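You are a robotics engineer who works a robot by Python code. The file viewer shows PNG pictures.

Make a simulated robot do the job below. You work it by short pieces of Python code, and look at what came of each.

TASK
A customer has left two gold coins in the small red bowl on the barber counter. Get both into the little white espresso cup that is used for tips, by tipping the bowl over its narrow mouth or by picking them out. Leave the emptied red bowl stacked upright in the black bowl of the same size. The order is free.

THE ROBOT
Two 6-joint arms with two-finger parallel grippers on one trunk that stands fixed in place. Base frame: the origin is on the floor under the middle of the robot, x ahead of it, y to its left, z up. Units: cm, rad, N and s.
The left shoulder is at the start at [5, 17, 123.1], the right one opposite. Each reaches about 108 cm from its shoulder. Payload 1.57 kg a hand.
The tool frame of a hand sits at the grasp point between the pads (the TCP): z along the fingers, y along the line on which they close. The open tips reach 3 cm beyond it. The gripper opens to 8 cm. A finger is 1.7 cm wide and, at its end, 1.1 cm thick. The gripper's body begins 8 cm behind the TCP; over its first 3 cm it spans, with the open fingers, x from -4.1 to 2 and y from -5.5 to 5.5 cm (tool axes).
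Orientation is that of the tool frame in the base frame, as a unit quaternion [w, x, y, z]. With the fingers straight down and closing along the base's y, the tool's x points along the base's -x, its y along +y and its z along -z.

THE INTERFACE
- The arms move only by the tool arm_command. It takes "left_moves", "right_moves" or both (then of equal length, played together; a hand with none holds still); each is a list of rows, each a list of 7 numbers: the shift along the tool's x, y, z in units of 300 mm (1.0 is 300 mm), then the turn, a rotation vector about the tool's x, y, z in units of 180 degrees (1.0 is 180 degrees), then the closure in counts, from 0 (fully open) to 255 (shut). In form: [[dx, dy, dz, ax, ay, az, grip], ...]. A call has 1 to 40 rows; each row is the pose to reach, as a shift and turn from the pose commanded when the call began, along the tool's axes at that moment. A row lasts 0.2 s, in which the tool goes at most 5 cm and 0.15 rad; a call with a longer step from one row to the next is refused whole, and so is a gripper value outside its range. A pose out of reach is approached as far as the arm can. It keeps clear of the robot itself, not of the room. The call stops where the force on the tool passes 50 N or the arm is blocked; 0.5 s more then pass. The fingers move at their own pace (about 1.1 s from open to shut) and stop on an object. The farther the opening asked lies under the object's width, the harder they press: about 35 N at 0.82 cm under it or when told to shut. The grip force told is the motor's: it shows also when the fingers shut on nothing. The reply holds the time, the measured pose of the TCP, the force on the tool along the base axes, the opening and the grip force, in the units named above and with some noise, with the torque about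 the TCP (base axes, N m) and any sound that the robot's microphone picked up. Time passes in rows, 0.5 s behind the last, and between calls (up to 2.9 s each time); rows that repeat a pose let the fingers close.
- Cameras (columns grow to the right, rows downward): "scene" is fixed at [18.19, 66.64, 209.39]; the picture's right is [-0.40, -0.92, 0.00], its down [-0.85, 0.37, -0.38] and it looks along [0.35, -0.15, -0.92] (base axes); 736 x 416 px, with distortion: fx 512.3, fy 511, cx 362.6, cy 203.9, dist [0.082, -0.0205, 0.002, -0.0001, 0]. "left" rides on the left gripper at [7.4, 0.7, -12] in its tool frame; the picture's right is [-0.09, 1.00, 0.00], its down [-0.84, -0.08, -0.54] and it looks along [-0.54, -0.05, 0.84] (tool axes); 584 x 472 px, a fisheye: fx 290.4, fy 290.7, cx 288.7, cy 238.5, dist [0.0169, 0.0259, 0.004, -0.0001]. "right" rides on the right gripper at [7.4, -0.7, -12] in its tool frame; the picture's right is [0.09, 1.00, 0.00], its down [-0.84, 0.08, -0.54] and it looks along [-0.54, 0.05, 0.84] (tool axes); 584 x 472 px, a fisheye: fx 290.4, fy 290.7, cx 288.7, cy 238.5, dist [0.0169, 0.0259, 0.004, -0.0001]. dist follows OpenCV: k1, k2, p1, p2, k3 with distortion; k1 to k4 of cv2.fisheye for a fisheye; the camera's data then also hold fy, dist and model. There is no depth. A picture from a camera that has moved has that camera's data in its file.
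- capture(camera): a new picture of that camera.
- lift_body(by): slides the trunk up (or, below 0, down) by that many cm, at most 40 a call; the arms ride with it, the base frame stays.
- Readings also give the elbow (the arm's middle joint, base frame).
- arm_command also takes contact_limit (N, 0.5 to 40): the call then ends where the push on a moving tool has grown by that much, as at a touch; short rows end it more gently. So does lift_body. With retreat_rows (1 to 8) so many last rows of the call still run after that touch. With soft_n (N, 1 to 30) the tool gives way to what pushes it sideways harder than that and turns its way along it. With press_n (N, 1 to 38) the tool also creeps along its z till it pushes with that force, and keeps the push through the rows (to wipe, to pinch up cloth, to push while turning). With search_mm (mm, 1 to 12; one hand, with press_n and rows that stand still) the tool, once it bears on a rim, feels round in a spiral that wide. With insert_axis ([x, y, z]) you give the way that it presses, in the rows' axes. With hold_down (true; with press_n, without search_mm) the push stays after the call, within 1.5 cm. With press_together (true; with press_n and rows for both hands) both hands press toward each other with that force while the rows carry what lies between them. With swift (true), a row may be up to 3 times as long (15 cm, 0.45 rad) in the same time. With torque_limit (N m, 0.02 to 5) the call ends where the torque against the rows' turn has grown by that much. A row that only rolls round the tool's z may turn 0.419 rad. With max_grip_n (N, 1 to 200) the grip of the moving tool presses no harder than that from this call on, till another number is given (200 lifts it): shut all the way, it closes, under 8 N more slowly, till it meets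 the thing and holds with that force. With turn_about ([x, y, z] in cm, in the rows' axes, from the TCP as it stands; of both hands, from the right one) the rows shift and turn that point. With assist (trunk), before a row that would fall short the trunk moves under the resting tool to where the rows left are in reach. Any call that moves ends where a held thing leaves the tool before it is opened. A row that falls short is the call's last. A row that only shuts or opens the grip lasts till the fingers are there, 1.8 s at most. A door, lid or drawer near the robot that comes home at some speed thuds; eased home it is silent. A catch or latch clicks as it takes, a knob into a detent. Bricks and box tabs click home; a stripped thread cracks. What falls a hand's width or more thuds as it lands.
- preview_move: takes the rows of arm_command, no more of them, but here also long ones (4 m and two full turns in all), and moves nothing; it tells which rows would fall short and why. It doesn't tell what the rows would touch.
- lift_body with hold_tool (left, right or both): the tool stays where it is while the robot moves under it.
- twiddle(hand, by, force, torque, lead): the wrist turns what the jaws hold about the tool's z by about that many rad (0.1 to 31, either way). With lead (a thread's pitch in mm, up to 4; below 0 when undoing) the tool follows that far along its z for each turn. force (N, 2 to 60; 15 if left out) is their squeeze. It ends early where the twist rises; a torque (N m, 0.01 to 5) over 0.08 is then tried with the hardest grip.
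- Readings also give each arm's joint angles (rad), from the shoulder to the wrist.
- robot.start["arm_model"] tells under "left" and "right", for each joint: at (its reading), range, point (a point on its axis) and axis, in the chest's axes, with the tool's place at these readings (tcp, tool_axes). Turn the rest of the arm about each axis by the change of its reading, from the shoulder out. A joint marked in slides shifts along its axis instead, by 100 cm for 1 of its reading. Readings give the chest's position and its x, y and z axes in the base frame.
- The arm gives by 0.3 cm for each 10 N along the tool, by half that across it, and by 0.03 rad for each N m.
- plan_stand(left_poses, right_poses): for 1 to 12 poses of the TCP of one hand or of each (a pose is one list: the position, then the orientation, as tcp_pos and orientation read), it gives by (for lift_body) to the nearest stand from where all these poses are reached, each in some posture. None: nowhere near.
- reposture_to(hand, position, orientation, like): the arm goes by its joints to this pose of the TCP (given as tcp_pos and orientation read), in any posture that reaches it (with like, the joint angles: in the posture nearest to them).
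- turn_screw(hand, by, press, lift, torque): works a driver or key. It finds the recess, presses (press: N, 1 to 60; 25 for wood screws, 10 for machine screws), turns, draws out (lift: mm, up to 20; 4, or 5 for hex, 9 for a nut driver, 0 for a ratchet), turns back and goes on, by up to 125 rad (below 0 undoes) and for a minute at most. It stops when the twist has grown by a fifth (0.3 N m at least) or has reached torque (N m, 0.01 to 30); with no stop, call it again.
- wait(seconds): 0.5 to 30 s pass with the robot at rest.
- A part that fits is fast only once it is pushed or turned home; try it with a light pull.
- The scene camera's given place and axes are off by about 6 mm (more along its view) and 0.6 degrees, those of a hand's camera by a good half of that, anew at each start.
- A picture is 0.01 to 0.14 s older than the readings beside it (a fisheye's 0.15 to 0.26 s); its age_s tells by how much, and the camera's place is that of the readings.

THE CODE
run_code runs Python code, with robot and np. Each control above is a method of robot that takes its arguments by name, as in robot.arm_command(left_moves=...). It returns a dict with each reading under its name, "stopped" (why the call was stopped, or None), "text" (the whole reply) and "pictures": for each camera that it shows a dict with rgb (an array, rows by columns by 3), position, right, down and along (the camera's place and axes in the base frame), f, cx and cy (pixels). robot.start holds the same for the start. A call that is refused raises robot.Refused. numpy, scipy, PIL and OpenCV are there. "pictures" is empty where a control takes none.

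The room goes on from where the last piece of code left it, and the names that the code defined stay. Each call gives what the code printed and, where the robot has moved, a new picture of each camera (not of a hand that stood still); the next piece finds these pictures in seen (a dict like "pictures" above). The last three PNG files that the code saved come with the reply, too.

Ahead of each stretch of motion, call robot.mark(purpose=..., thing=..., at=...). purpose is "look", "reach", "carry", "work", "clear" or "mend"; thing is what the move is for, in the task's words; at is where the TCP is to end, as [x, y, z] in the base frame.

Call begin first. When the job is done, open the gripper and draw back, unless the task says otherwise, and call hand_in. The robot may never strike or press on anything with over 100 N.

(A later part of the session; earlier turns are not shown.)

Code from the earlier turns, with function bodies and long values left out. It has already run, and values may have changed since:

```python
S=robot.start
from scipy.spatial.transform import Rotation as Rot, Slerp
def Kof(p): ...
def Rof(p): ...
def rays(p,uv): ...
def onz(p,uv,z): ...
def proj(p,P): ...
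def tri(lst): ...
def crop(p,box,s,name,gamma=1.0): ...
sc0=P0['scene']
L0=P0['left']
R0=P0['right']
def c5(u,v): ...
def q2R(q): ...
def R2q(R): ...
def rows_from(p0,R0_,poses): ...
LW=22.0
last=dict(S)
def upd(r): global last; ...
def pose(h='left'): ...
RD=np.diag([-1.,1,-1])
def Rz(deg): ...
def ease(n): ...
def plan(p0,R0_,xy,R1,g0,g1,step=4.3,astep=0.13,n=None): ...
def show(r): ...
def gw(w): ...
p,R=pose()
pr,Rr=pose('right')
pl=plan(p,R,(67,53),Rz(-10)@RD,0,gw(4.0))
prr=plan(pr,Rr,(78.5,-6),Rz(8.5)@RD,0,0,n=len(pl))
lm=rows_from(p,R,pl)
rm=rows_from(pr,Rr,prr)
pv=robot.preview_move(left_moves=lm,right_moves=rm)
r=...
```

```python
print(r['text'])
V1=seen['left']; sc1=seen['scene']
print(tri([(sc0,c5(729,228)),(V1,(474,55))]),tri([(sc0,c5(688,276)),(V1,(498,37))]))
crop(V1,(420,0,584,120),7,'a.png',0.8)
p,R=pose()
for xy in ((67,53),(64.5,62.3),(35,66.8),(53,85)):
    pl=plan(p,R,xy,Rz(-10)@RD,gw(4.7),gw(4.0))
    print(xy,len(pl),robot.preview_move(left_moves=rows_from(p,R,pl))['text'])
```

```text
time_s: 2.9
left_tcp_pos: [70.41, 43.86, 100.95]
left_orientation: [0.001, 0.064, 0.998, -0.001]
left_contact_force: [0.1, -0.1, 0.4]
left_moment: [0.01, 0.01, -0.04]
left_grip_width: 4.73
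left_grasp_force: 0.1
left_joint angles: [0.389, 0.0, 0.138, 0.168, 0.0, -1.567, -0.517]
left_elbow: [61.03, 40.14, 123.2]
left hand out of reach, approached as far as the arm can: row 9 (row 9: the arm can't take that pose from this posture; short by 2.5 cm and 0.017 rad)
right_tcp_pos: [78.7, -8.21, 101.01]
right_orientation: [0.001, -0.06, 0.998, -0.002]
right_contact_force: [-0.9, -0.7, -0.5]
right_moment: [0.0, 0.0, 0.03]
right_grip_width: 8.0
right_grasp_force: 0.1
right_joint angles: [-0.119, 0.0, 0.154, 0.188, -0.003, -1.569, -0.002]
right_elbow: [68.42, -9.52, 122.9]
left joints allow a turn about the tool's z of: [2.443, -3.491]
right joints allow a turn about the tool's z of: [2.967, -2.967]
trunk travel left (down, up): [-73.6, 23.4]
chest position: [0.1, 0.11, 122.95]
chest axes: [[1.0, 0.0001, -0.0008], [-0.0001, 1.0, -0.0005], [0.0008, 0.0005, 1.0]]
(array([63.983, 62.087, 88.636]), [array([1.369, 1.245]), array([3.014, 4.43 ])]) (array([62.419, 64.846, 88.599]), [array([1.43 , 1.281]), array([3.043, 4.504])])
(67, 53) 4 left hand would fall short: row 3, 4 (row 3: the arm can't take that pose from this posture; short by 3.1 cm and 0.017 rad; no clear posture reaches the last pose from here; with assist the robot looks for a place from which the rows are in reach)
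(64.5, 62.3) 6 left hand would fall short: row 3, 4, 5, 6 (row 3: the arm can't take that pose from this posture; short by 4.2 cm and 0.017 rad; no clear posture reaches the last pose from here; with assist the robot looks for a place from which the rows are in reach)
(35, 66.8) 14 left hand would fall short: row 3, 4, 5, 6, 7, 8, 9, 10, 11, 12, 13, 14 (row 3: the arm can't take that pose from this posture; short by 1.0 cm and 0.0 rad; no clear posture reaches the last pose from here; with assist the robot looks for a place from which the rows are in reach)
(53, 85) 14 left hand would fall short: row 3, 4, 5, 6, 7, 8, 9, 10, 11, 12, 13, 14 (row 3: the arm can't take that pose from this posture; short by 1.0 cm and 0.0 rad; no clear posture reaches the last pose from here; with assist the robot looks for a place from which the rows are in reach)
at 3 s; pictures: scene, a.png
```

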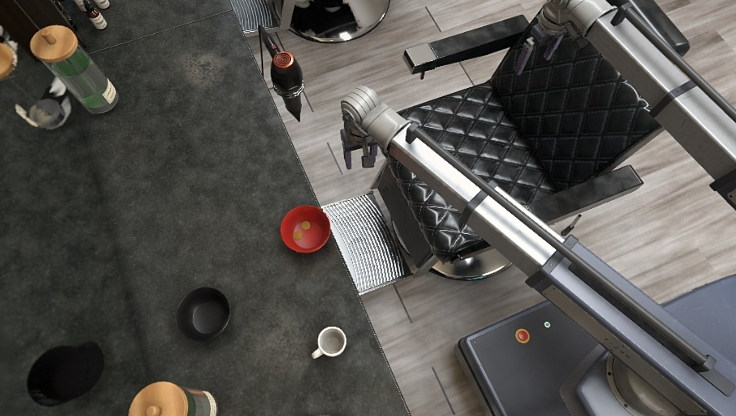

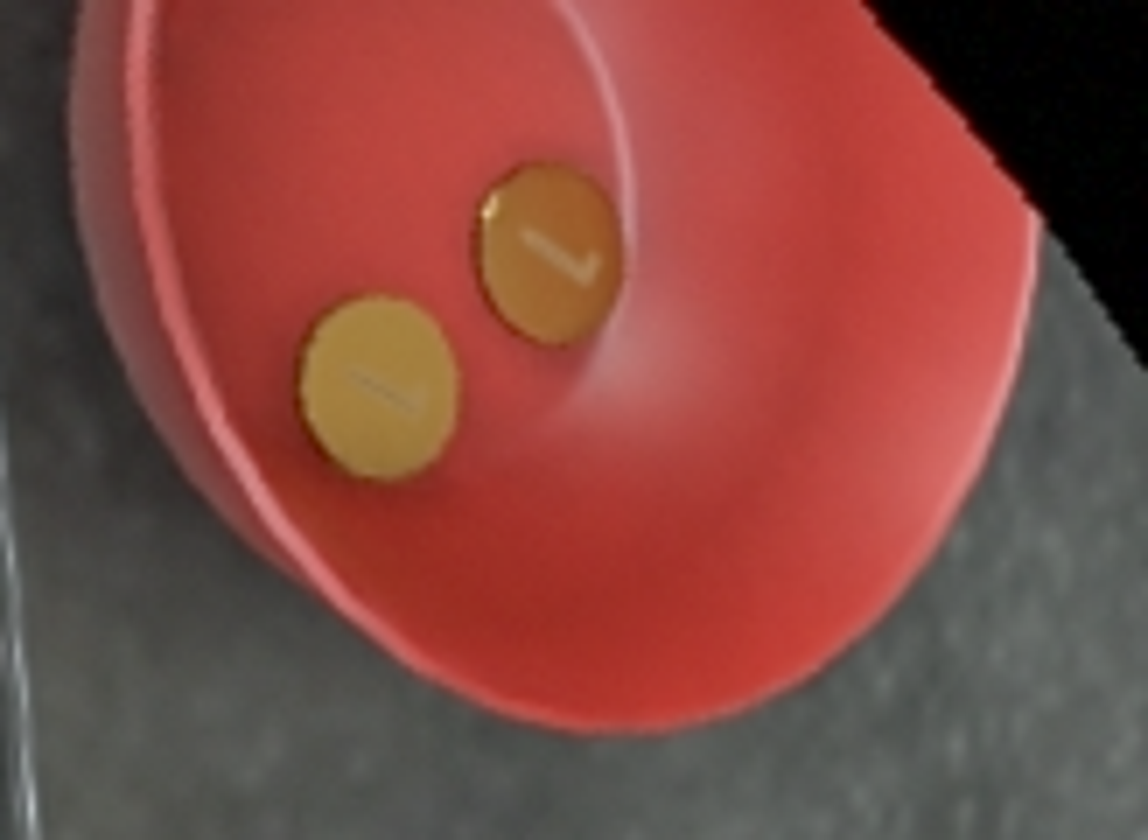

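```python
SH={'left':np.array([5.,17.1]),'right':np.array([5.,-16.9])}
def polar(h):
    p,R=pose(h); w=p-LW*R[:,2]; d=w[:2]-SH[h]; return np.hypot(*d),np.arctan2(d[1],d[0])
def pol_rows(h,lst,g=0):
    p,R=pose(h); r0,a0=polar(h); out=[]
    for rr,a in lst:
        out.append((np.r_[SH[h]+rr*np.array([np.cos(a),np.sin(a)]),p[2]],Rz(np.degrees(a-a0))@R,g))
    return rows_from(p,R,out)
print(polar('left'),polar('right'))
import re
def firstshort(t,h):
    m=re.search(h+r' hand would fall short: row (\d+)',t); return int(m.group(1)) if m else None
for h,sg in (('left',1),('left',-1),('right',1),('right',-1)):
    r0,a0=polar(h)
    for rr in (42,55,70,88):
        lst=[(r0+(rr-r0)*k/4,a0) for k in range(1,5)]+[(rr,a0+sg*0.02*k) for k in range(1,37)]
        t=robot.preview_move(**{h+'_moves':pol_rows(h,lst)})['text']; k=firstshort(t,h)
        print(h,sg,rr,k,lst[k-1] if k else None,t[t.find('('):][:200])
for xy in ((64,62),(35,66.8),(53,85)):
    print(xy,robot.plan_stand(left_poses=[[*xy,95,*R2q(RD)]])['text'])
```

```text
(np.float64(70.65192544218205), np.float64(0.38916887720225346)) (np.float64(74.17171377113965), np.float64(0.11858723786190963))
left 1 42 6 (42, np.float64(0.42916887720225344)) (row 6: joint 2 at its end (1 is at the shoulder); short by 0.9 cm and 0.017 rad; no clear posture reaches the last pose from here; with assist the robot looks for a place from which the rows are in r
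left 1 55 11 (55, np.float64(0.5291688772022535)) (row 11: the arm can't take that pose from this posture; short by 1.2 cm and 0.017 rad; no clear posture reaches the last pose from here; with assist the robot looks for a place from which the rows ar
left 1 70 12 (70, np.float64(0.5491688772022535)) (row 12: the arm can't take that pose from this posture; short by 0.7 cm and 0.017 rad; no clear posture reaches the last pose from here; with assist the robot looks for a place from which the rows ar
left 1 88 4 (np.float64(88.0), np.float64(0.38916887720225346)) (row 4: joint 2, 3 at its end (1 is at the shoulder); short by 1.1 cm and 0.0 rad; no clear posture reaches the last pose from here; with assist the robot looks for a place from which the rows are in 
left -1 42 7 (42, np.float64(0.32916887720225346)) (row 7: joint 2 at its end (1 is at the shoulder); short by 0.8 cm and 0.017 rad; no clear posture reaches the last pose from here; with assist the robot looks for a place from which the rows are in r
left -1 55 12 (55, np.float64(0.22916887720225346)) (row 12: the arm can't take that pose from this posture; short by 1.2 cm and 0.017 rad; no clear posture reaches the last pose from here; with assist the robot looks for a place from which the rows ar
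left -1 70 13 (70, np.float64(0.20916887720225347)) (row 13: the arm can't take that pose from this posture; short by 1.4 cm and 0.017 rad; no clear posture reaches the last pose from here; with assist the robot looks for a place from which the rows ar
left -1 88 4 (np.float64(88.0), np.float64(0.38916887720225346)) (row 4: joint 2, 3 at its end (1 is at the shoulder); short by 1.1 cm and 0.0 rad; no clear posture reaches the last pose from here; with assist the robot looks for a place from which the rows are in 
right 1 42 12 (42, np.float64(0.27858723786190964)) (row 12: joint 2 at its end (1 is at the shoulder); short by 0.9 cm and 0.017 rad; no clear posture reaches the last pose from here; with assist the robot looks for a place from which the rows are in 
right 1 55 14 (55, np.float64(0.3185872378619096)) (row 14: the arm can't take that pose from this posture; short by 1.1 cm and 0.017 rad; no clear posture reaches the last pose from here; with assist the robot looks for a place from which the rows ar
right 1 70 14 (70, np.float64(0.3185872378619096)) (row 14: the arm can't take that pose from this posture; short by 1.4 cm and 0.017 rad; no clear posture reaches the last pose from here; with assist the robot looks for a place from which the rows ar
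right 1 88 4 (np.float64(88.0), np.float64(0.11858723786190963)) (row 4: joint 2, 3 at its end (1 is at the shoulder); short by 0.5 cm and 0.0 rad; no clear posture reaches the last pose from here; with assist the robot looks for a place from which the rows are in 
right -1 42 None None h
right -1 55 None None h
right -1 70 None None h
right -1 88 4 (np.float64(88.0), np.float64(0.11858723786190963)) (row 4: joint 2, 3 at its end (1 is at the shoulder); short by 0.5 cm and 0.0 rad; no clear posture reaches the last pose from here; with assist the robot looks for a place from which the rows are in 
(64, 62) by: None
(35, 66.8) by: None
(53, 85) by: None
at 3 s; pictures: scene
```

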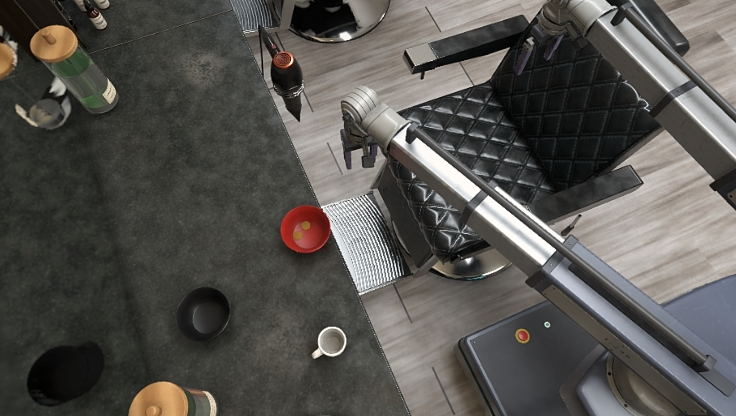

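```python
p,R=pose()
yaw=np.degrees(np.arctan2(-R[0,1],R[1,1])); print(yaw)
Rc=Rz(yaw)@RD
for xy in ((64.0,62.1),(35,66.8),(53,85)):
    res=[]
    for dz in (-0.3,-0.2,-0.15,-0.1,-0.06,-0.04,-0.02,0,0.02,0.04,0.06,0.1,0.15,0.2,0.3):
        pl=[(q+np.array([0,0,dz]),RR,g) for q,RR,g in plan(p,Rc,xy,Rz(-10)@RD,gw(4.7),gw(4.0))]
        res.append((dz,firstshort(robot.preview_move(left_moves=rows_from(p,Rc,pl))['text'],'left')))
    print(xy,len(pl),res)
```

```text
-7.338621832804498
(64.0, 62.1) 6 [(-0.3, None), (-0.2, None), (-0.15, None), (-0.1, 4), (-0.06, 4), (-0.04, 3), (-0.02, 3), (0, 3), (0.02, 3), (0.04, 2), (0.06, 2), (0.1, 2), (0.15, 1), (0.2, 1), (0.3, 1)]
(35, 66.8) 14 [(-0.3, None), (-0.2, 10), (-0.15, 7), (-0.1, 5), (-0.06, 4), (-0.04, 4), (-0.02, 4), (0, 3), (0.02, 3), (0.04, 3), (0.06, 3), (0.1, 2), (0.15, 1), (0.2, 1), (0.3, 1)]
(53, 85) 14 [(-0.3, None), (-0.2, None), (-0.15, 7), (-0.1, 5), (-0.06, 4), (-0.04, 4), (-0.02, 4), (0, 3), (0.02, 3), (0.04, 3), (0.06, 3), (0.1, 2), (0.15, 1), (0.2, 1), (0.3, 1)]
at 3 s; pictures: scene
```

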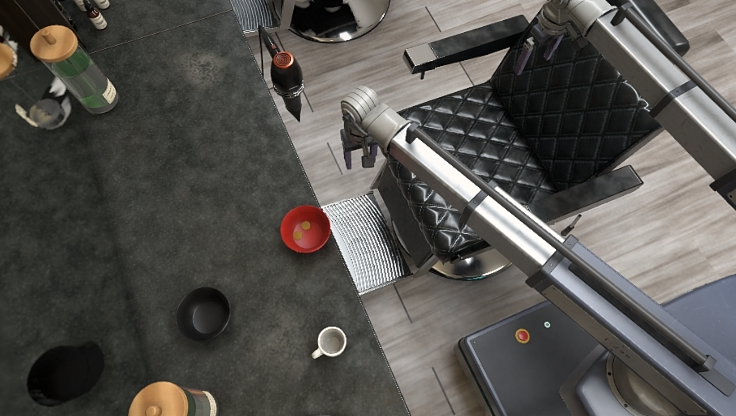

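```python
def fkR(q): return (Rot.from_rotvec([0,0,q[0]])*Rot.from_rotvec([-q[4],0,0])*Rot.from_rotvec([0,-(q[5]+np.pi/2),0])*Rot.from_rotvec([0,0,q[6]])).as_matrix()@RD
def window(p,Rc,off,z0=0,st=0.012):
    res=[]
    for sg in (1,-1):
        pl=[(p+np.array([0,0,z0]),Rc,0),(p+np.array([*off,z0]),Rc,0)]
        for k in range(1,39):
            pl.append((p+np.array([off[0]+(2 if k%2 else -2),off[1],z0+sg*st*k]),Rc,0))
        k=firstshort(robot.preview_move(left_moves=rows_from(p,Rc,pl))['text'],'left')
        res.append(None if k is None else z0+sg*st*(k-2.5))
    return res
p,R=pose(); Rf=fkR(last['left_joint angles']); print(R,Rf)
import time;t=time.time()
for off in ((0,0),(-15,0),(0,15),(0,-10),(8,0)):
    print(off,window(p,Rf,off,-0.1))
print(time.time()-t)
```

```text
[[-0.992  0.128  0.002]
 [ 0.128  0.992 -0.002]
 [-0.002 -0.002 -1.   ]] [[-0.992  0.128  0.004]
 [ 0.128  0.992  0.001]
 [-0.003  0.002 -1.   ]]
(0, 0) [0.013999999999999999, -0.23800000000000002]
(-15, 0) [-0.022000000000000006, -0.202]
(0, 15) [-0.010000000000000009, -0.226]
(0, -10) [-0.010000000000000009, -0.21400000000000002]
(8, 0) [0.013999999999999999, -0.25]
7.438232660293579
at 3 s; pictures: scene
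```

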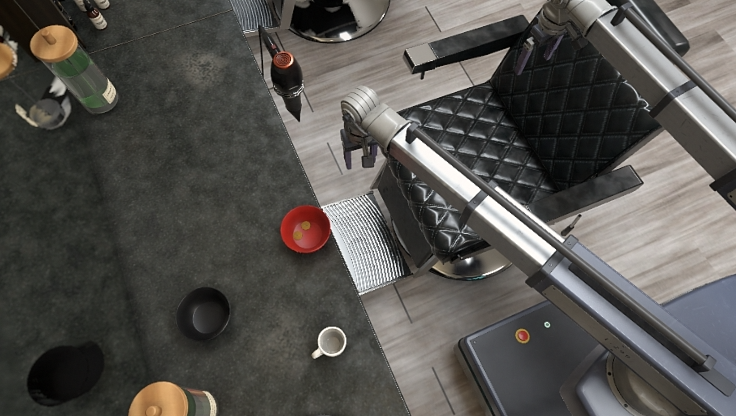

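```python
from scipy.optimize import least_squares
def c7(u,v): return (420+u/7-.5,v/7-.5)
rim1=[c7(*x) for x in [(128,20),(126,150),(145,280),(197,420),(262,530),(345,625),(440,688),(530,724),(620,737),(720,722),(810,680),(900,600),(975,490),(1020,370),(1038,250)]]
rim0=[c5(*x) for x in [(601,250),(612,205),(645,160),(690,132),(735,125),(790,138),(830,172),(854,235),(842,290),(800,342),(725,366),(665,352),(620,308)]]
def circ(P):
    A=np.c_[2*P[:,:2],np.ones(len(P))]; s=np.linalg.lstsq(A,(P[:,:2]**2).sum(1),rcond=None)[0]; r=np.sqrt(s[2]+s[0]**2+s[1]**2)
    return np.array([s[0],s[1],r,np.std(np.linalg.norm(P[:,:2]-s[:2],axis=1))])
for z in (92,92.5,93,93.5,94,94.5):
    print(z,circ(onz(V1,rim1,z)),circ(onz(sc0,rim0,z)))
cA1=[c7(*x) for x in [(302,380),(325,318),(378,295),(435,320),(459,385),(440,452),(385,479),(325,448)]]
cB1=[c7(*x) for x in [(481,245),(495,190),(548,163),(600,190),(622,255),(603,320),(556,346),(500,310)]]
for z in (88.2,88.6,89): print(z,circ(onz(V1,cA1,z)),circ(onz(V1,cB1,z)))
crop(V1,(200,160,400,280),6,'a.png',0.6)
crop(L0,(180,160,420,280),6,'b.png',0.6)
for V,w,rd in ((L0,8.0,S),(V1,4.73,last)):
    pp=np.array(rd['left_tcp_pos']);RR=q2R(rd['left_orientation'])
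    print(proj(V,[pp+RR@np.array([x,y,3]) for y in (-w/2,w/2,w/2+1.1) for x in (0.85,-0.85)]).round(1).tolist())
```

```text
92 [61.108 63.166  6.472  0.031] [62.427 62.703  6.145  0.063]
92.5 [61.153 62.747  6.317  0.03 ] [62.238 62.72   6.119  0.063]
93 [61.198 62.328  6.163  0.029] [62.05  62.736  6.093  0.063]
93.5 [61.243 61.908  6.008  0.028] [61.861 62.753  6.067  0.063]
94 [61.288 61.489  5.853  0.028] [61.673 62.77   6.04   0.062]
94.5 [61.334 61.07   5.699  0.027] [61.485 62.787  6.014  0.062]
88.2 [63.581 62.099  1.191  0.015] [61.895 64.893  1.164  0.015]
88.6 [63.572 61.833  1.172  0.014] [61.912 64.581  1.145  0.015]
89 [63.563 61.566  1.153  0.014] [61.93  64.269  1.126  0.015]
[[216.9, 199.0], [222.7, 224.3], [356.0, 187.3], [355.4, 213.7], [374.6, 186.2], [373.3, 212.5]]
[[243.8, 198.2], [248.5, 223.8], [326.8, 191.1], [327.6, 217.4], [346.0, 189.8], [345.9, 216.0]]
at 3 s; pictures: a.png, b.png
```

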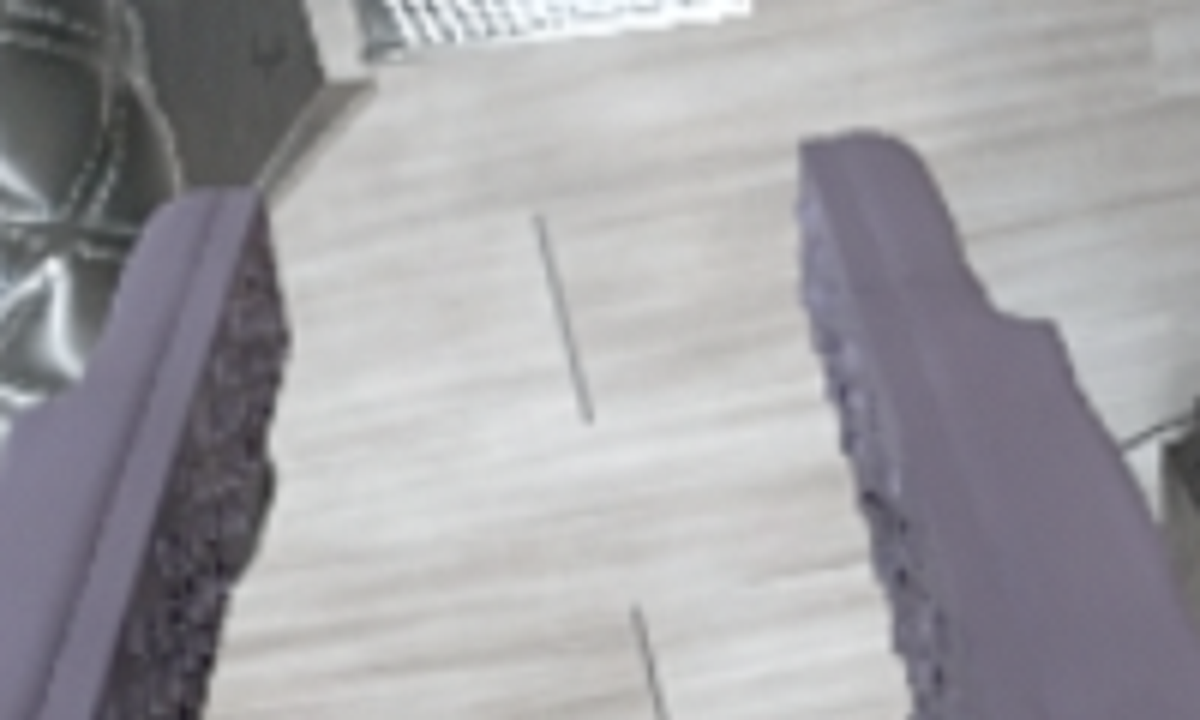

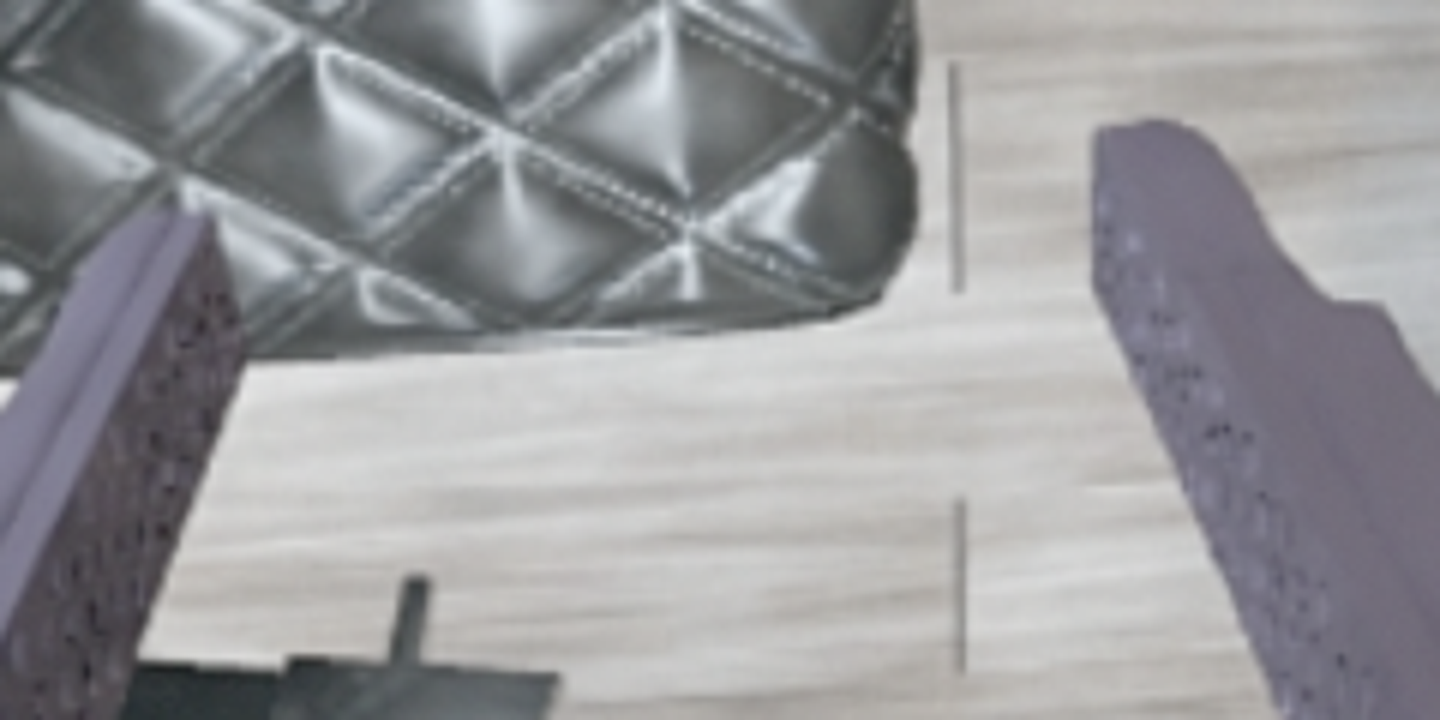

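```python
def go(xy,R1,g0,g1,z0,purpose=None,thing=None,Rc=None,do=True,**kw):
    p,_=pose(); Rc=fkR(last['left_joint angles']) if Rc is None else Rc
    pk={k:kw.pop(k) for k in ('step','astep','n') if k in kw}
    pl=[(q+np.array([0,0,z0]),RR,g) for q,RR,g in plan(p,Rc,xy,R1,g0,g1,**pk)]
    ok=[]
    for dz in (-0.05,0,0.05):
        t=robot.preview_move(left_moves=rows_from(p,Rc,[(q+np.array([0,0,dz]),RR,g) for q,RR,g in pl]))['text']; ok.append('every row' in t)
    print('rows',len(pl),ok)
    if not all(ok) or not do: return None
    if purpose: robot.mark(purpose=purpose,thing=thing,at=[float(x) for x in pl[-1][0]])
    r=upd(robot.arm_command(left_moves=rows_from(p,Rc,pl),**kw)); show(r); return r
RD1=dict(last)
r=go((63.6,61.8),Rz(-12)@RD,gw(4.7),gw(3.0),-0.112,'reach','first gold coin in the red bowl',step=3.6)
```

```text
rows 8 [True, False, False]
at 3 s; pictures: scene
```

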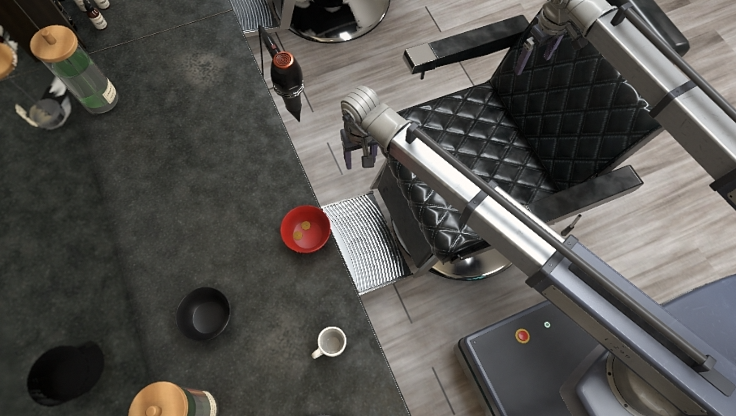

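```python
p,_=pose(); Rc=fkR(last['left_joint angles'])
for xy,R1 in (((63.6,61.8),Rz(-12)@RD),((63.6,61.8),Rc),((55,43.86),Rc),((70.4,58.86),Rc),((70.4,35),Rc),((80,43.86),Rc)):
    pl=plan(p,Rc,xy,R1,0,0,step=3.6)
    print(xy,[(round(float(dz),2),firstshort(robot.preview_move(left_moves=rows_from(p,Rc,[(q+np.array([0,0,dz]),RR,g) for q,RR,g in pl]))['text'],'left')) for dz in np.arange(-0.5,0.2,0.05)])
for z0 in (-0.25,-0.15,-0.05,0.05): print(z0,window(p,Rc,(0,0),z0),window(p,Rc,(0,15),z0))
```

```text
(63.6, 61.8) [(-0.5, 1), (-0.45, 1), (-0.4, 1), (-0.35, 5), (-0.3, None), (-0.25, None), (-0.2, None), (-0.15, None), (-0.1, None), (-0.05, None), (-0.0, None), (0.05, None), (0.1, 2), (0.15, 1)]
(63.6, 61.8) [(-0.5, 1), (-0.45, 1), (-0.4, 1), (-0.35, 5), (-0.3, None), (-0.25, None), (-0.2, None), (-0.15, None), (-0.1, None), (-0.05, None), (-0.0, None), (0.05, None), (0.1, 2), (0.15, 1)]
(55, 43.86) [(-0.5, 1), (-0.45, 1), (-0.4, 1), (-0.35, None), (-0.3, None), (-0.25, None), (-0.2, None), (-0.15, None), (-0.1, None), (-0.05, None), (-0.0, None), (0.05, 2), (0.1, 2), (0.15, 1)]
(70.4, 58.86) [(-0.5, 1), (-0.45, 1), (-0.4, 1), (-0.35, 5), (-0.3, 5), (-0.25, None), (-0.2, None), (-0.15, None), (-0.1, None), (-0.05, None), (-0.0, None), (0.05, None), (0.1, 2), (0.15, 1)]
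(70.4, 35) [(-0.5, 1), (-0.45, 1), (-0.4, 1), (-0.35, None), (-0.3, None), (-0.25, None), (-0.2, None), (-0.15, None), (-0.1, None), (-0.05, None), (-0.0, None), (0.05, 2), (0.1, 2), (0.15, 1)]
(80, 43.86) [(-0.5, 1), (-0.45, 1), (-0.4, 1), (-0.35, None), (-0.3, None), (-0.25, None), (-0.2, None), (-0.15, None), (-0.1, None), (-0.05, None), (-0.0, None), (0.05, None), (0.1, 2), (0.15, 1)]
-0.25 [-0.11199999999999999, -0.28] [-0.148, -0.52]
-0.15 [-0.023999999999999994, -0.312] [-0.06, -0.276]
-0.05 [0.064, -0.188] [0.039999999999999994, -0.15200000000000002]
0.05 [0.116, -0.076] [0.10400000000000001, -0.039999999999999994]
at 3 s; pictures: scene
```

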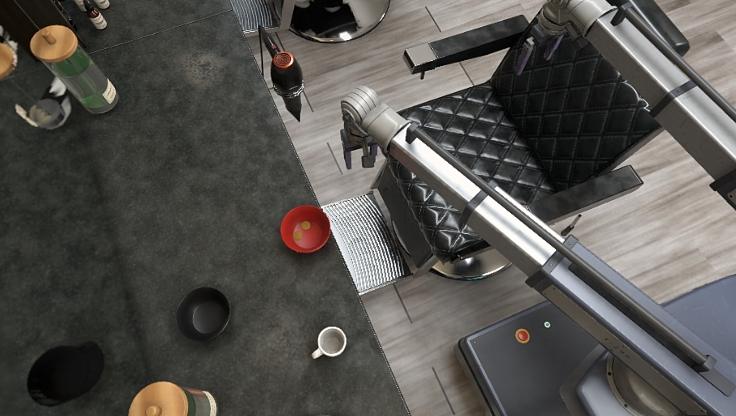

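```python
pl=plan(p,Rc,(63.6,61.8),Rz(-12)@RD,gw(4.7),gw(3.0),step=3.6)
for rep in range(2):
  for dz in (-0.25,-0.2,-0.162,-0.15,-0.13,-0.112,-0.1,-0.08,-0.062,-0.05,0):
    print(dz,robot.preview_move(left_moves=rows_from(p,Rc,[(q+np.array([0,0,dz]),RR,g) for q,RR,g in pl]))['text'][:200])
for z0 in (-0.2,-0.15,-0.1):
  pl2=[(p+np.array([(2 if k%2 else -2),0,z0]),Rc,0) for k in range(40)]
  print(robot.preview_move(left_moves=rows_from(p,Rc,pl2))['text'])
pl2=[(p+np.array([(2 if k%2 else -2),0,-0.25+0.012*k]),Rc,0) for k in range(40)]
print(robot.preview_move(left_moves=rows_from(p,Rc,pl2))['text'])
```

```text
-0.25 every row is in reach
-0.2 every row is in reach
-0.162 every row is in reach
-0.15 every row is in reach
-0.13 left hand would fall short: row 7, 8 (row 7: the arm can't take that pose from this posture; short by 1.2 cm and 0.0 rad; another posture of the arm reaches the last pose; with assist the robot looks 
-0.112 left hand would fall short: row 6, 7, 8 (row 6: the arm can't take that pose from this posture; short by 2.8 cm and 0.017 rad; another posture of the arm reaches the last pose; with assist the robot l
-0.1 left hand would fall short: row 5, 6, 7, 8 (row 5: the arm can't take that pose from this posture; short by 1.1 cm and 0.0 rad; another posture of the arm reaches the last pose; with assist the robot 
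-0.08 left hand would fall short: row 5, 6, 7, 8 (row 5: the arm can't take that pose from this posture; short by 3.1 cm and 0.017 rad; another posture of the arm reaches the last pose; with assist the robo
-0.062 left hand would fall short: row 4, 5, 6, 7, 8 (row 4: the arm can't take that pose from this posture; short by 1.1 cm and 0.0 rad; no clear posture reaches the last pose from here; with assist the rob
-0.05 left hand would fall short: row 4, 5, 6, 7, 8 (row 4: the arm can't take that pose from this posture; short by 2.1 cm and 0.017 rad; no clear posture reaches the last pose from here; with assist the r
0 left hand would fall short: row 3, 4, 5, 6, 7, 8 (row 3: the arm can't take that pose from this posture; short by 1.0 cm and 0.0 rad; no clear posture reaches the last pose from here; with assist the 
-0.25 every row is in reach
-0.2 every row is in reach
-0.162 every row is in reach
-0.15 every row is in reach
-0.13 left hand would fall short: row 7, 8 (row 7: the arm can't take that pose from this posture; short by 1.2 cm and 0.0 rad; another posture of the arm reaches the last pose; with assist the robot looks 
-0.112 left hand would fall short: row 6, 7, 8 (row 6: the arm can't take that pose from this posture; short by 2.8 cm and 0.017 rad; another posture of the arm reaches the last pose; with assist the robot l
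-0.1 left hand would fall short: row 5, 6, 7, 8 (row 5: the arm can't take that pose from this posture; short by 1.1 cm and 0.0 rad; another posture of the arm reaches the last pose; with assist the robot 
-0.08 left hand would fall short: row 5, 6, 7, 8 (row 5: the arm can't take that pose from this posture; short by 3.1 cm and 0.017 rad; another posture of the arm reaches the last pose; with assist the robo
-0.062 left hand would fall short: row 4, 5, 6, 7, 8 (row 4: the arm can't take that pose from this posture; short by 1.1 cm and 0.0 rad; no clear posture reaches the last pose from here; with assist the rob
-0.05 left hand would fall short: row 4, 5, 6, 7, 8 (row 4: the arm can't take that pose from this posture; short by 2.1 cm and 0.017 rad; no clear posture reaches the last pose from here; with assist the r
0 left hand would fall short: row 3, 4, 5, 6, 7, 8 (row 3: the arm can't take that pose from this posture; short by 1.0 cm and 0.0 rad; no clear posture reaches the last pose from here; with assist the 
left hand would fall short: row 14, 15, 16, 17, 18, 19, 21, 23, 25, 26, 27, 30, 32, 35, 39, 40 (row 14: the arm can't take that pose from this posture; short by 1.9 cm and 0.0 rad; another posture of the arm reaches the last pose; with assist the robot looks for a place from which the rows are in reach)
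left hand would fall short: row 14, 15, 16, 17, 18, 19, 21, 22, 23, 24, 25, 26, 27, 30, 31, 32, 34, 35, 36, 39, 40 (row 14: the arm can't take that pose from this posture; short by 2.9 cm and 0.0 rad; another posture of the arm reaches the last pose; with assist the robot looks for a place from which the rows are in reach)
left hand would fall short: row 13, 14, 15, 16, 17, 18, 19, 21, 22, 23, 24, 25, 26, 27, 29, 30, 31, 32, 34, 35, 36, 39, 40 (row 13: the arm can't take that pose from this posture; short by 1.0 cm and 0.0 rad; another posture of the arm reaches the last pose; with assist the robot looks for a place from which the rows are in reach)
left hand would fall short: row 14, 15, 16, 17, 18, 19, 20, 21, 22, 23, 24, 25, 26, 27, 28, 29, 30, 31, 32, 33, 34, 35, 36, 37, 38, 39, 40 (row 14: the arm can't take that pose from this posture; short by 3.9 cm and 0.0 rad; no clear posture reaches the last pose from here; with assist the robot looks for a place from which the rows are in reach)
at 3 s; pictures: scene
```

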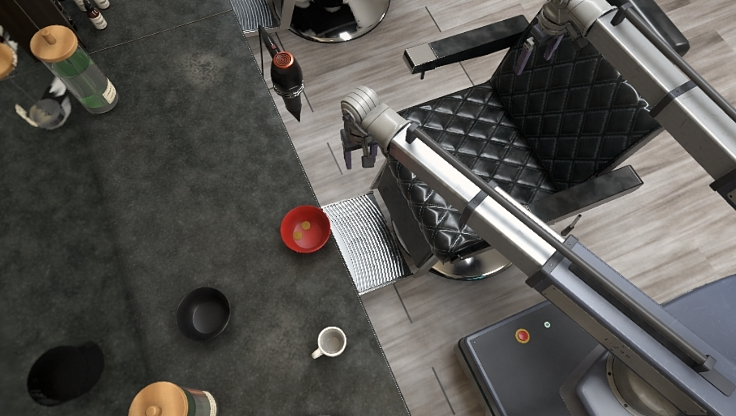

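```python
def scan(p,Rc,pl,dzs):
    return [(round(float(dz),3),firstshort(robot.preview_move(left_moves=rows_from(p,Rc,[(q+np.array([0,0,dz]),RR,g) for q,RR,g in pl]))['text'],'left')) for dz in dzs]
for xy,g0,g1 in (((63.6,61.8),gw(4.7),gw(3)),((63.6,61.8),gw(4.7),gw(4.7)),((63.6,61.8),gw(3),gw(3)),((63.6,61.8),255,255),((63.6,61.8),50,50),((35,66.8),gw(4.7),gw(4.7)),((35,66.8),0,0)):
    pl=plan(p,Rc,xy,Rz(-12)@RD,g0,g1,step=3.6)
    print(xy,g0,g1,len(pl),scan(p,Rc,pl,np.arange(-0.42,0.1,0.03)))
```

```text
(63.6, 61.8) 105 159 8 [(-0.42, 1), (-0.39, 1), (-0.36, None), (-0.33, None), (-0.3, None), (-0.27, None), (-0.24, None), (-0.21, None), (-0.18, None), (-0.15, None), (-0.12, 6), (-0.09, 5), (-0.06, 4), (-0.03, 4), (-0.0, 3), (0.03, 3), (0.06, 2), (0.09, 2)]
(63.6, 61.8) 105 105 8 [(-0.42, 1), (-0.39, 1), (-0.36, 5), (-0.33, 5), (-0.3, None), (-0.27, None), (-0.24, None), (-0.21, None), (-0.18, None), (-0.15, None), (-0.12, None), (-0.09, None), (-0.06, None), (-0.03, None), (-0.0, None), (0.03, None), (0.06, None), (0.09, 2)]
(63.6, 61.8) 159 159 8 [(-0.42, 1), (-0.39, 1), (-0.36, 5), (-0.33, 5), (-0.3, None), (-0.27, None), (-0.24, None), (-0.21, None), (-0.18, None), (-0.15, None), (-0.12, None), (-0.09, None), (-0.06, None), (-0.03, None), (-0.0, None), (0.03, None), (0.06, None), (0.09, 2)]
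(63.6, 61.8) 255 255 8 [(-0.42, 1), (-0.39, 1), (-0.36, 5), (-0.33, 5), (-0.3, None), (-0.27, None), (-0.24, None), (-0.21, None), (-0.18, None), (-0.15, None), (-0.12, None), (-0.09, None), (-0.06, None), (-0.03, None), (-0.0, None), (0.03, None), (0.06, None), (0.09, 2)]
(63.6, 61.8) 50 50 8 [(-0.42, 1), (-0.39, 1), (-0.36, 5), (-0.33, 5), (-0.3, None), (-0.27, None), (-0.24, None), (-0.21, None), (-0.18, None), (-0.15, None), (-0.12, None), (-0.09, None), (-0.06, None), (-0.03, None), (-0.0, None), (0.03, None), (0.06, None), (0.09, 2)]
(35, 66.8) 105 105 16 [(-0.42, 1), (-0.39, 1), (-0.36, 5), (-0.33, None), (-0.3, None), (-0.27, None), (-0.24, 16), (-0.21, 14), (-0.18, 14), (-0.15, 14), (-0.12, 14), (-0.09, 13), (-0.06, 13), (-0.03, 12), (-0.0, 12), (0.03, 8), (0.06, 4), (0.09, 2)]
(35, 66.8) 0 0 16 [(-0.42, 1), (-0.39, 1), (-0.36, 5), (-0.33, None), (-0.3, None), (-0.27, None), (-0.24, 16), (-0.21, 14), (-0.18, 14), (-0.15, 14), (-0.12, 14), (-0.09, 13), (-0.06, 13), (-0.03, 12), (-0.0, 12), (0.03, 8), (0.06, 4), (0.09, 2)]
at 3 s; pictures: scene
```

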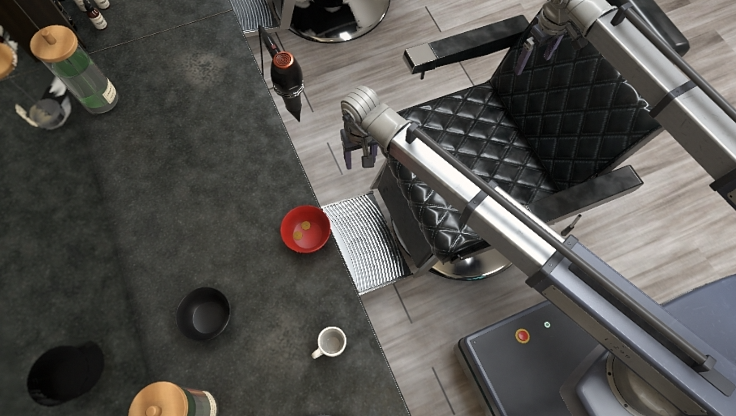

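```python
r=go((63.6,61.8),Rz(-12)@RD,gw(3.0),gw(3.0),-0.18,'reach','first gold coin in the red bowl',step=3.6)
```

```text
rows 8 [True, True, True]
stopped None
time_s 4.9
left_tcp_pos [63.22, 62.12, 100.95]
left_orientation [0.0, 0.106, 0.994, -0.005]
left_contact_force [-0.5, -0.5, 0.9]
left_moment [-0.01, -0.02, -0.01]
left_grip_width 3.06
left_grasp_force 0.0
left_joint angles [0.66, 0.0, 0.155, 0.183, 0.005, -1.576, -0.871]
right_tcp_pos [78.7, -8.16, 101.02]
right_contact_force [0.1, 0.7, -0.5]
chest position [0.09, 0.15, 122.95]
left joints allow a turn about the tool's z of [2.094, -3.84]
at 5 s; pictures: scene, left
```

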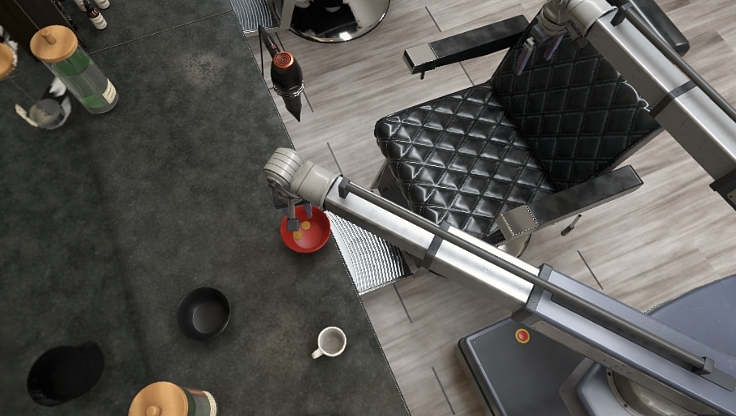

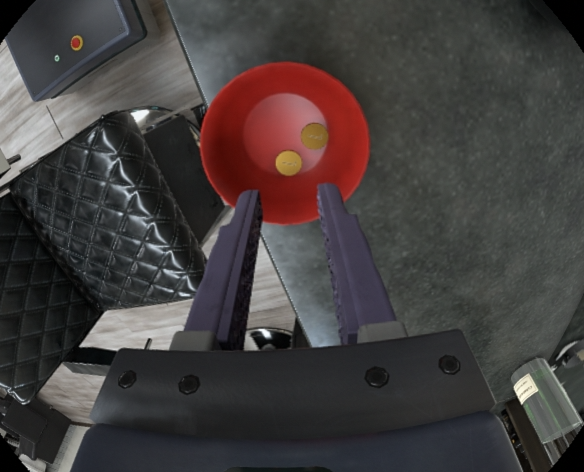

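```python
V2=seen['left']; RD2=dict(last)
crop(V2,(190,50,380,240),6,'a.png',0.8)
crop(V2,(235,85,340,190),10,'b.png',1.0)
print({k:v for k,v in V2.items() if k!='rgb'})
```

```text
{'position': array([ 56.18,  64.47, 112.93]), 'right': array([ 0.298,  0.954, -0.008]), 'down': array([ 0.803, -0.246,  0.543]), 'along': array([ 0.516, -0.169, -0.84 ]), 'f': 290.4, 'cx': 288.7, 'cy': 238.5, 'fy': 290.7, 'dist': array([ 0.017,  0.026,  0.004, -0.   ]), 'model': 'fisheye', 'age_s': 0.204}
at 5 s; pictures: a.png, b.png
```

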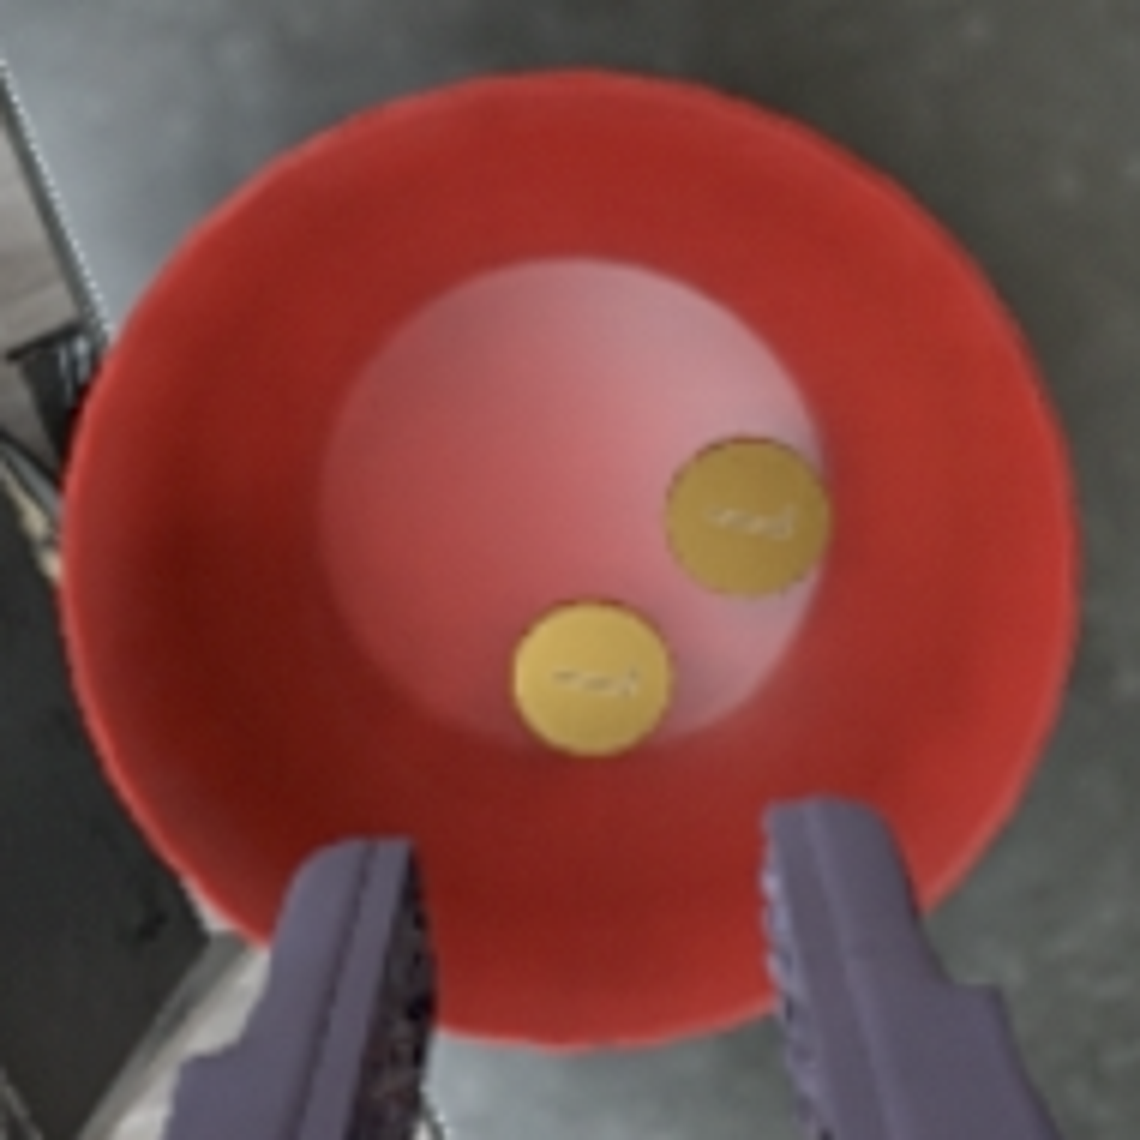

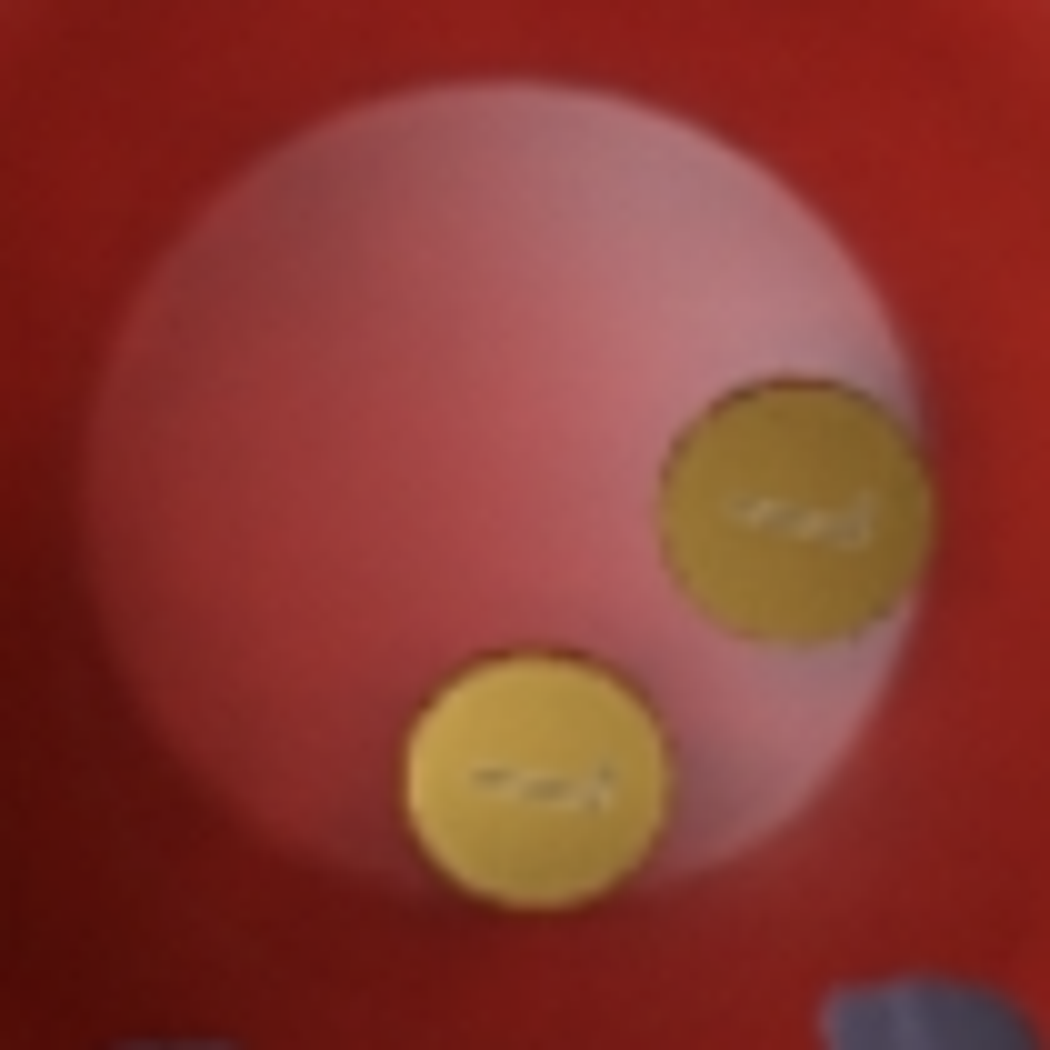

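```python
def cc(box,s): return lambda u,v:(box[0]+u/s-.5,box[1]+v/s-.5)
a6=cc((190,50),6); b10=cc((235,85),10)
rim2=[a6(*x) for x in [(60,560),(75,430),(130,310),(230,195),(370,108),(570,68),(760,103),(900,188),(1010,325),(1068,460),(1081,570),(1060,710),(1000,835),(700,1030),(570,1052),(470,1040),(200,905),(110,770)]]
fl2=[b10(*x) for x in [(82,490),(115,330),(210,195),(350,105),(510,78),(660,110),(800,200),(890,330),(880,680),(790,810),(700,865),(280,845),(150,720)]]
cA2=[b10(*x) for x in [(404,780),(440,690),(536,654),(630,690),(671,780),(632,873),(538,911),(443,873)]]
cB2=[b10(*x) for x in [(661,512),(700,420),(795,380),(892,420),(935,512),(895,610),(798,651),(700,610)]]
cA0=[c5(729+23.3*np.cos(a),228+22.5*np.sin(a)) for a in np.arange(8)*np.pi/4]
cB0=[c5(688.5+23.3*np.cos(a),276.5+22.5*np.sin(a)) for a in np.arange(8)*np.pi/4]
fl1=[c7(*x) for x in [(560,5),(600,70),(622,150),(628,210),(590,360)]]
def corr(V,e):
    Rv=Rof(V); Rn=Rv@Rot.from_rotvec(e[3:6]).as_matrix(); W=dict(V)
    W['position']=np.array(V['position'])+Rv@e[:3]; W['right'],W['down'],W['along']=Rn.T; return W
views={'s':sc0,'1':V1,'2':V2}
obs=[('rim','s',rim0),('rim','1',rim1),('rim','2',rim2),('A','s',cA0),('A','1',cA1),('A','2',cA2),('B','s',cB0),('B','1',cB1),('B','2',cB2),('fl','2',fl2),('fl','1',fl1)]
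init={'rim':[61.6,62.3,93,6.1],'A':[64,61.8,88.6,1.16],'B':[62.3,64.6,88.6,1.16],'fl':[61.6,62.3,88.4,3.6]}
camT=dict(V2); Rt=q2R(RD2['left_orientation'])
camT['position']=np.array([7.4,0.7,-12.]); M=np.mean([q2R(rd['left_orientation']).T@Rof(V) for V,rd in((L0,S),(V1,RD1),(V2,RD2))],0); camT['right'],camT['down'],camT['along']=M.T
tips=[(8.0,[(215.3,195.2),(220.5,220),(361.8,181.2),(361.6,207)]),(4.73,[(243.3,192.2),(247.8,216.5),(332.8,183.5),(333.5,209)]),(3.04,[a6(413,843),a6(438,995),a6(765,807),a6(768,960)])]
def bundle(views,obs,init):
    names=list(init); hv=[k for k in views if not k.startswith('s')]
    def un(x):
        C={n:x[14+4*i:18+4*i] for i,n in enumerate(names)}; o=14+4*len(names)
        W={k:corr(V,x[6:12]) if k.startswith('s') else corr(V,x[:6]+x[o+6*hv.index(k):o+6*hv.index(k)+6]) for k,V in views.items()}
        return C,W,x[o:]
    def f(x):
        C,W,pe=un(x); res=[x[:3]/0.3,x[3:6]/0.006,x[6:9]/np.array([.6,.6,1.0]),x[9:12]/0.01,[(x[12]-0.1)/0.2,x[13]/0.1],pe/np.tile([.04]*3+[.0015]*3,len(hv))]
        for n,k,uv in obs:
            c=C[n];P=onz(W[k],uv,c[2]);d=np.linalg.norm(P-W[k]['position'],axis=1)
            res.append((np.linalg.norm(P[:,:2]-c[:2],axis=1)-c[3])/(d/W[k]['f']*0.7))
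        T=corr(camT,x[:6])
        for w,uv in tips:
            res.append(((proj(T,[[xx,s*(w/2+x[12]),3+x[13]] for s in(-1,1) for xx in(.85,-.85)])-np.array(uv))/1.0).ravel())
        return np.concatenate(res)
    x0=np.r_[np.zeros(14),np.concatenate([init[n] for n in names]),np.zeros(6*len(hv))]
    s=least_squares(f,x0,diff_step=None,x_scale='jac'); C,W,_=un(s.x)
    print('cost',s.cost,len(s.fun),'hand',s.x[:6],'scene',s.x[6:12],s.x[12:14])
    for n in names: print(n,C[n])
    return C,W,s.x
C,W,X=bundle(views,obs,init)
p,R=pose(); print('tip',p+3*R[:,2])
cup0=[c5(*x) for x in [(790,805),(808,755),(862,731),(912,752),(934,805),(915,860),(860,885),(812,865)]]
blk0=[c5(*x) for x in [(82,685),(105,615),(160,555),(230,534),(300,558),(345,615),(353,670),(325,740),(265,790),(200,803),(125,775)]]
for z in (93,94,95,96): print(z,circ(onz(W['s'],cup0,z)),circ(onz(W['s'],blk0,z)))
```

```text
cost 19.648651928774747 162 hand [ 0.031  0.195  0.169 -0.006 -0.005  0.003] scene [ 0.138 -0.032 -0.412 -0.001  0.005 -0.001] [ 0.157 -0.   ]
rim [61.643 62.173 92.926  6.124]
A [64.026 61.668 88.536  1.176]
B [62.401 64.49  88.436  1.164]
fl [61.62  62.136 88.389  3.637]
tip [63.217 62.09  97.95 ]
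93 [34.572 66.192  3.24   0.048] [51.805 90.202  5.915  0.099]
94 [34.43  66.195  3.213  0.048] [51.516 89.999  5.865  0.098]
95 [34.288 66.199  3.185  0.047] [51.226 89.797  5.814  0.097]
96 [34.147 66.202  3.157  0.047] [50.937 89.595  5.763  0.096]
at 5 s; pictures: none, as the robot has not moved
```

```python
def shorts(t,h='left'):
    m=re.search(h+r' hand would fall short: row ([\d, ]+)',t); return [int(x) for x in m.group(1).replace(' ','').split(',') if x] if m else []
p,Rm=pose(); Rc=fkR(last['left_joint angles']); print(Rm[:,2],Rc[:,2],last['chest axes'])
def bar(pl,Rc=Rc):
    s=shorts(robot.preview_move(left_moves=rows_from(p,Rc,pl))['text']); return ''.join('x' if k+1 in s else '.' for k in range(len(pl)))
g=gw(3)
for name,fn in (('osc1',lambda k:((0.6 if k%2 else -0.6),0)),('osc4',lambda k:((2 if k%2 else -2),0)),('-x',lambda k:(-0.8*(k+1),0)),('-y',lambda k:(0,-0.8*(k+1)))):
    print(name)
    for dz in np.arange(-0.3,0.31,0.05):
        print('%5.2f'%dz,bar([(p+np.array([*fn(k),dz]),Rc,g) for k in range(30)]))
```

```text
[-0.001 -0.01  -1.   ] [-0.001 -0.007 -1.   ] [[1.0, -0.0001, -0.0007], [0.0001, 1.0, -0.0009], [0.0007, 0.0009, 1.0]]
osc1
-0.30 ....xxxxxxxx..................
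-0.25 ....x...x.....................
-0.20 ..............................
-0.15 ..............................
-0.10 ..............................
-0.05 ..............................
-0.00 ..............................
 0.05 ...............x........x.....
 0.10 .............x.x.xx.x...xxx..x
 0.15 xx...........x.xxxx.x.xxxxx.x.
 0.20 xxxx........xxxxxxxxxxxxxxxxxx
 0.25 xxxx..x..x.xxxxxxxxxxxxxxxxxxx
 0.30 xxxxxxxxxxxxxxxxxxxxxxxxxxxxxx
osc4
-0.30 ...xxxxxxxxx..................
-0.25 ....xxx.x.x...................
-0.20 ....xx..x.....................
-0.15 .....x.........x........x.....
-0.10 ...............x........xx....
-0.05 ...............xxx..x...xx...x
-0.00 .............x.xxxx.x.x.xxx..x
 0.05 .............xxxxxx.xxxxxxx..x
 0.10 x............xxxxxx.xxxxxxx.xx
 0.15 xx..........xxxxxxxxxxxxxxxxxx
 0.20 xxx.........xxxxxxxxxxxxxxxxxx
 0.25 xxxx...x.xxxxxxxxxxxxxxxxxxxxx
 0.30 xxxx..xxxxxxxxxxxxxxxxxxxxxxxx
-x
-0.30 ....xxxxxxx...................
-0.25 ..............................
-0.20 ..............................
-0.15 ..............................
-0.10 ..............................
-0.05 ..............................
-0.00 ..............................
 0.05 ...............xxx..x...xxx..x
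 0.10 .............xxxxxx.xxxxxxx.xx
 0.15 xx..........xxxxxxxxxxxxxxxxxx
 0.20 xxxx.......xxxxxxxxxxxxxxxxxxx
 0.25 xxxx..xxxxxxxxxxxxxxxxxxxxxxxx
 0.30 xxxxxxxxxxxxxxxxxxxxxxxxxxxxxx
-y
-0.30 ....xxxxxxxx.......x.......xx.
-0.25 ....xxx.xxx................x..
-0.20 ..............................
-0.15 ..............................
-0.10 ..............................
-0.05 ..............................
-0.00 ..............................
 0.05 ..............................
 0.10 ..............................
 0.15 xx.............xxxx.....xx....
 0.20 xx...........xxxxxx.x...xxx..x
 0.25 xxxx.......xxxxxxxxxxxxxxxx..x
 0.30 xxxxxxxxxxxxxxxxxxxxxxxxxxxxxx
at 5 s; pictures: scene
```

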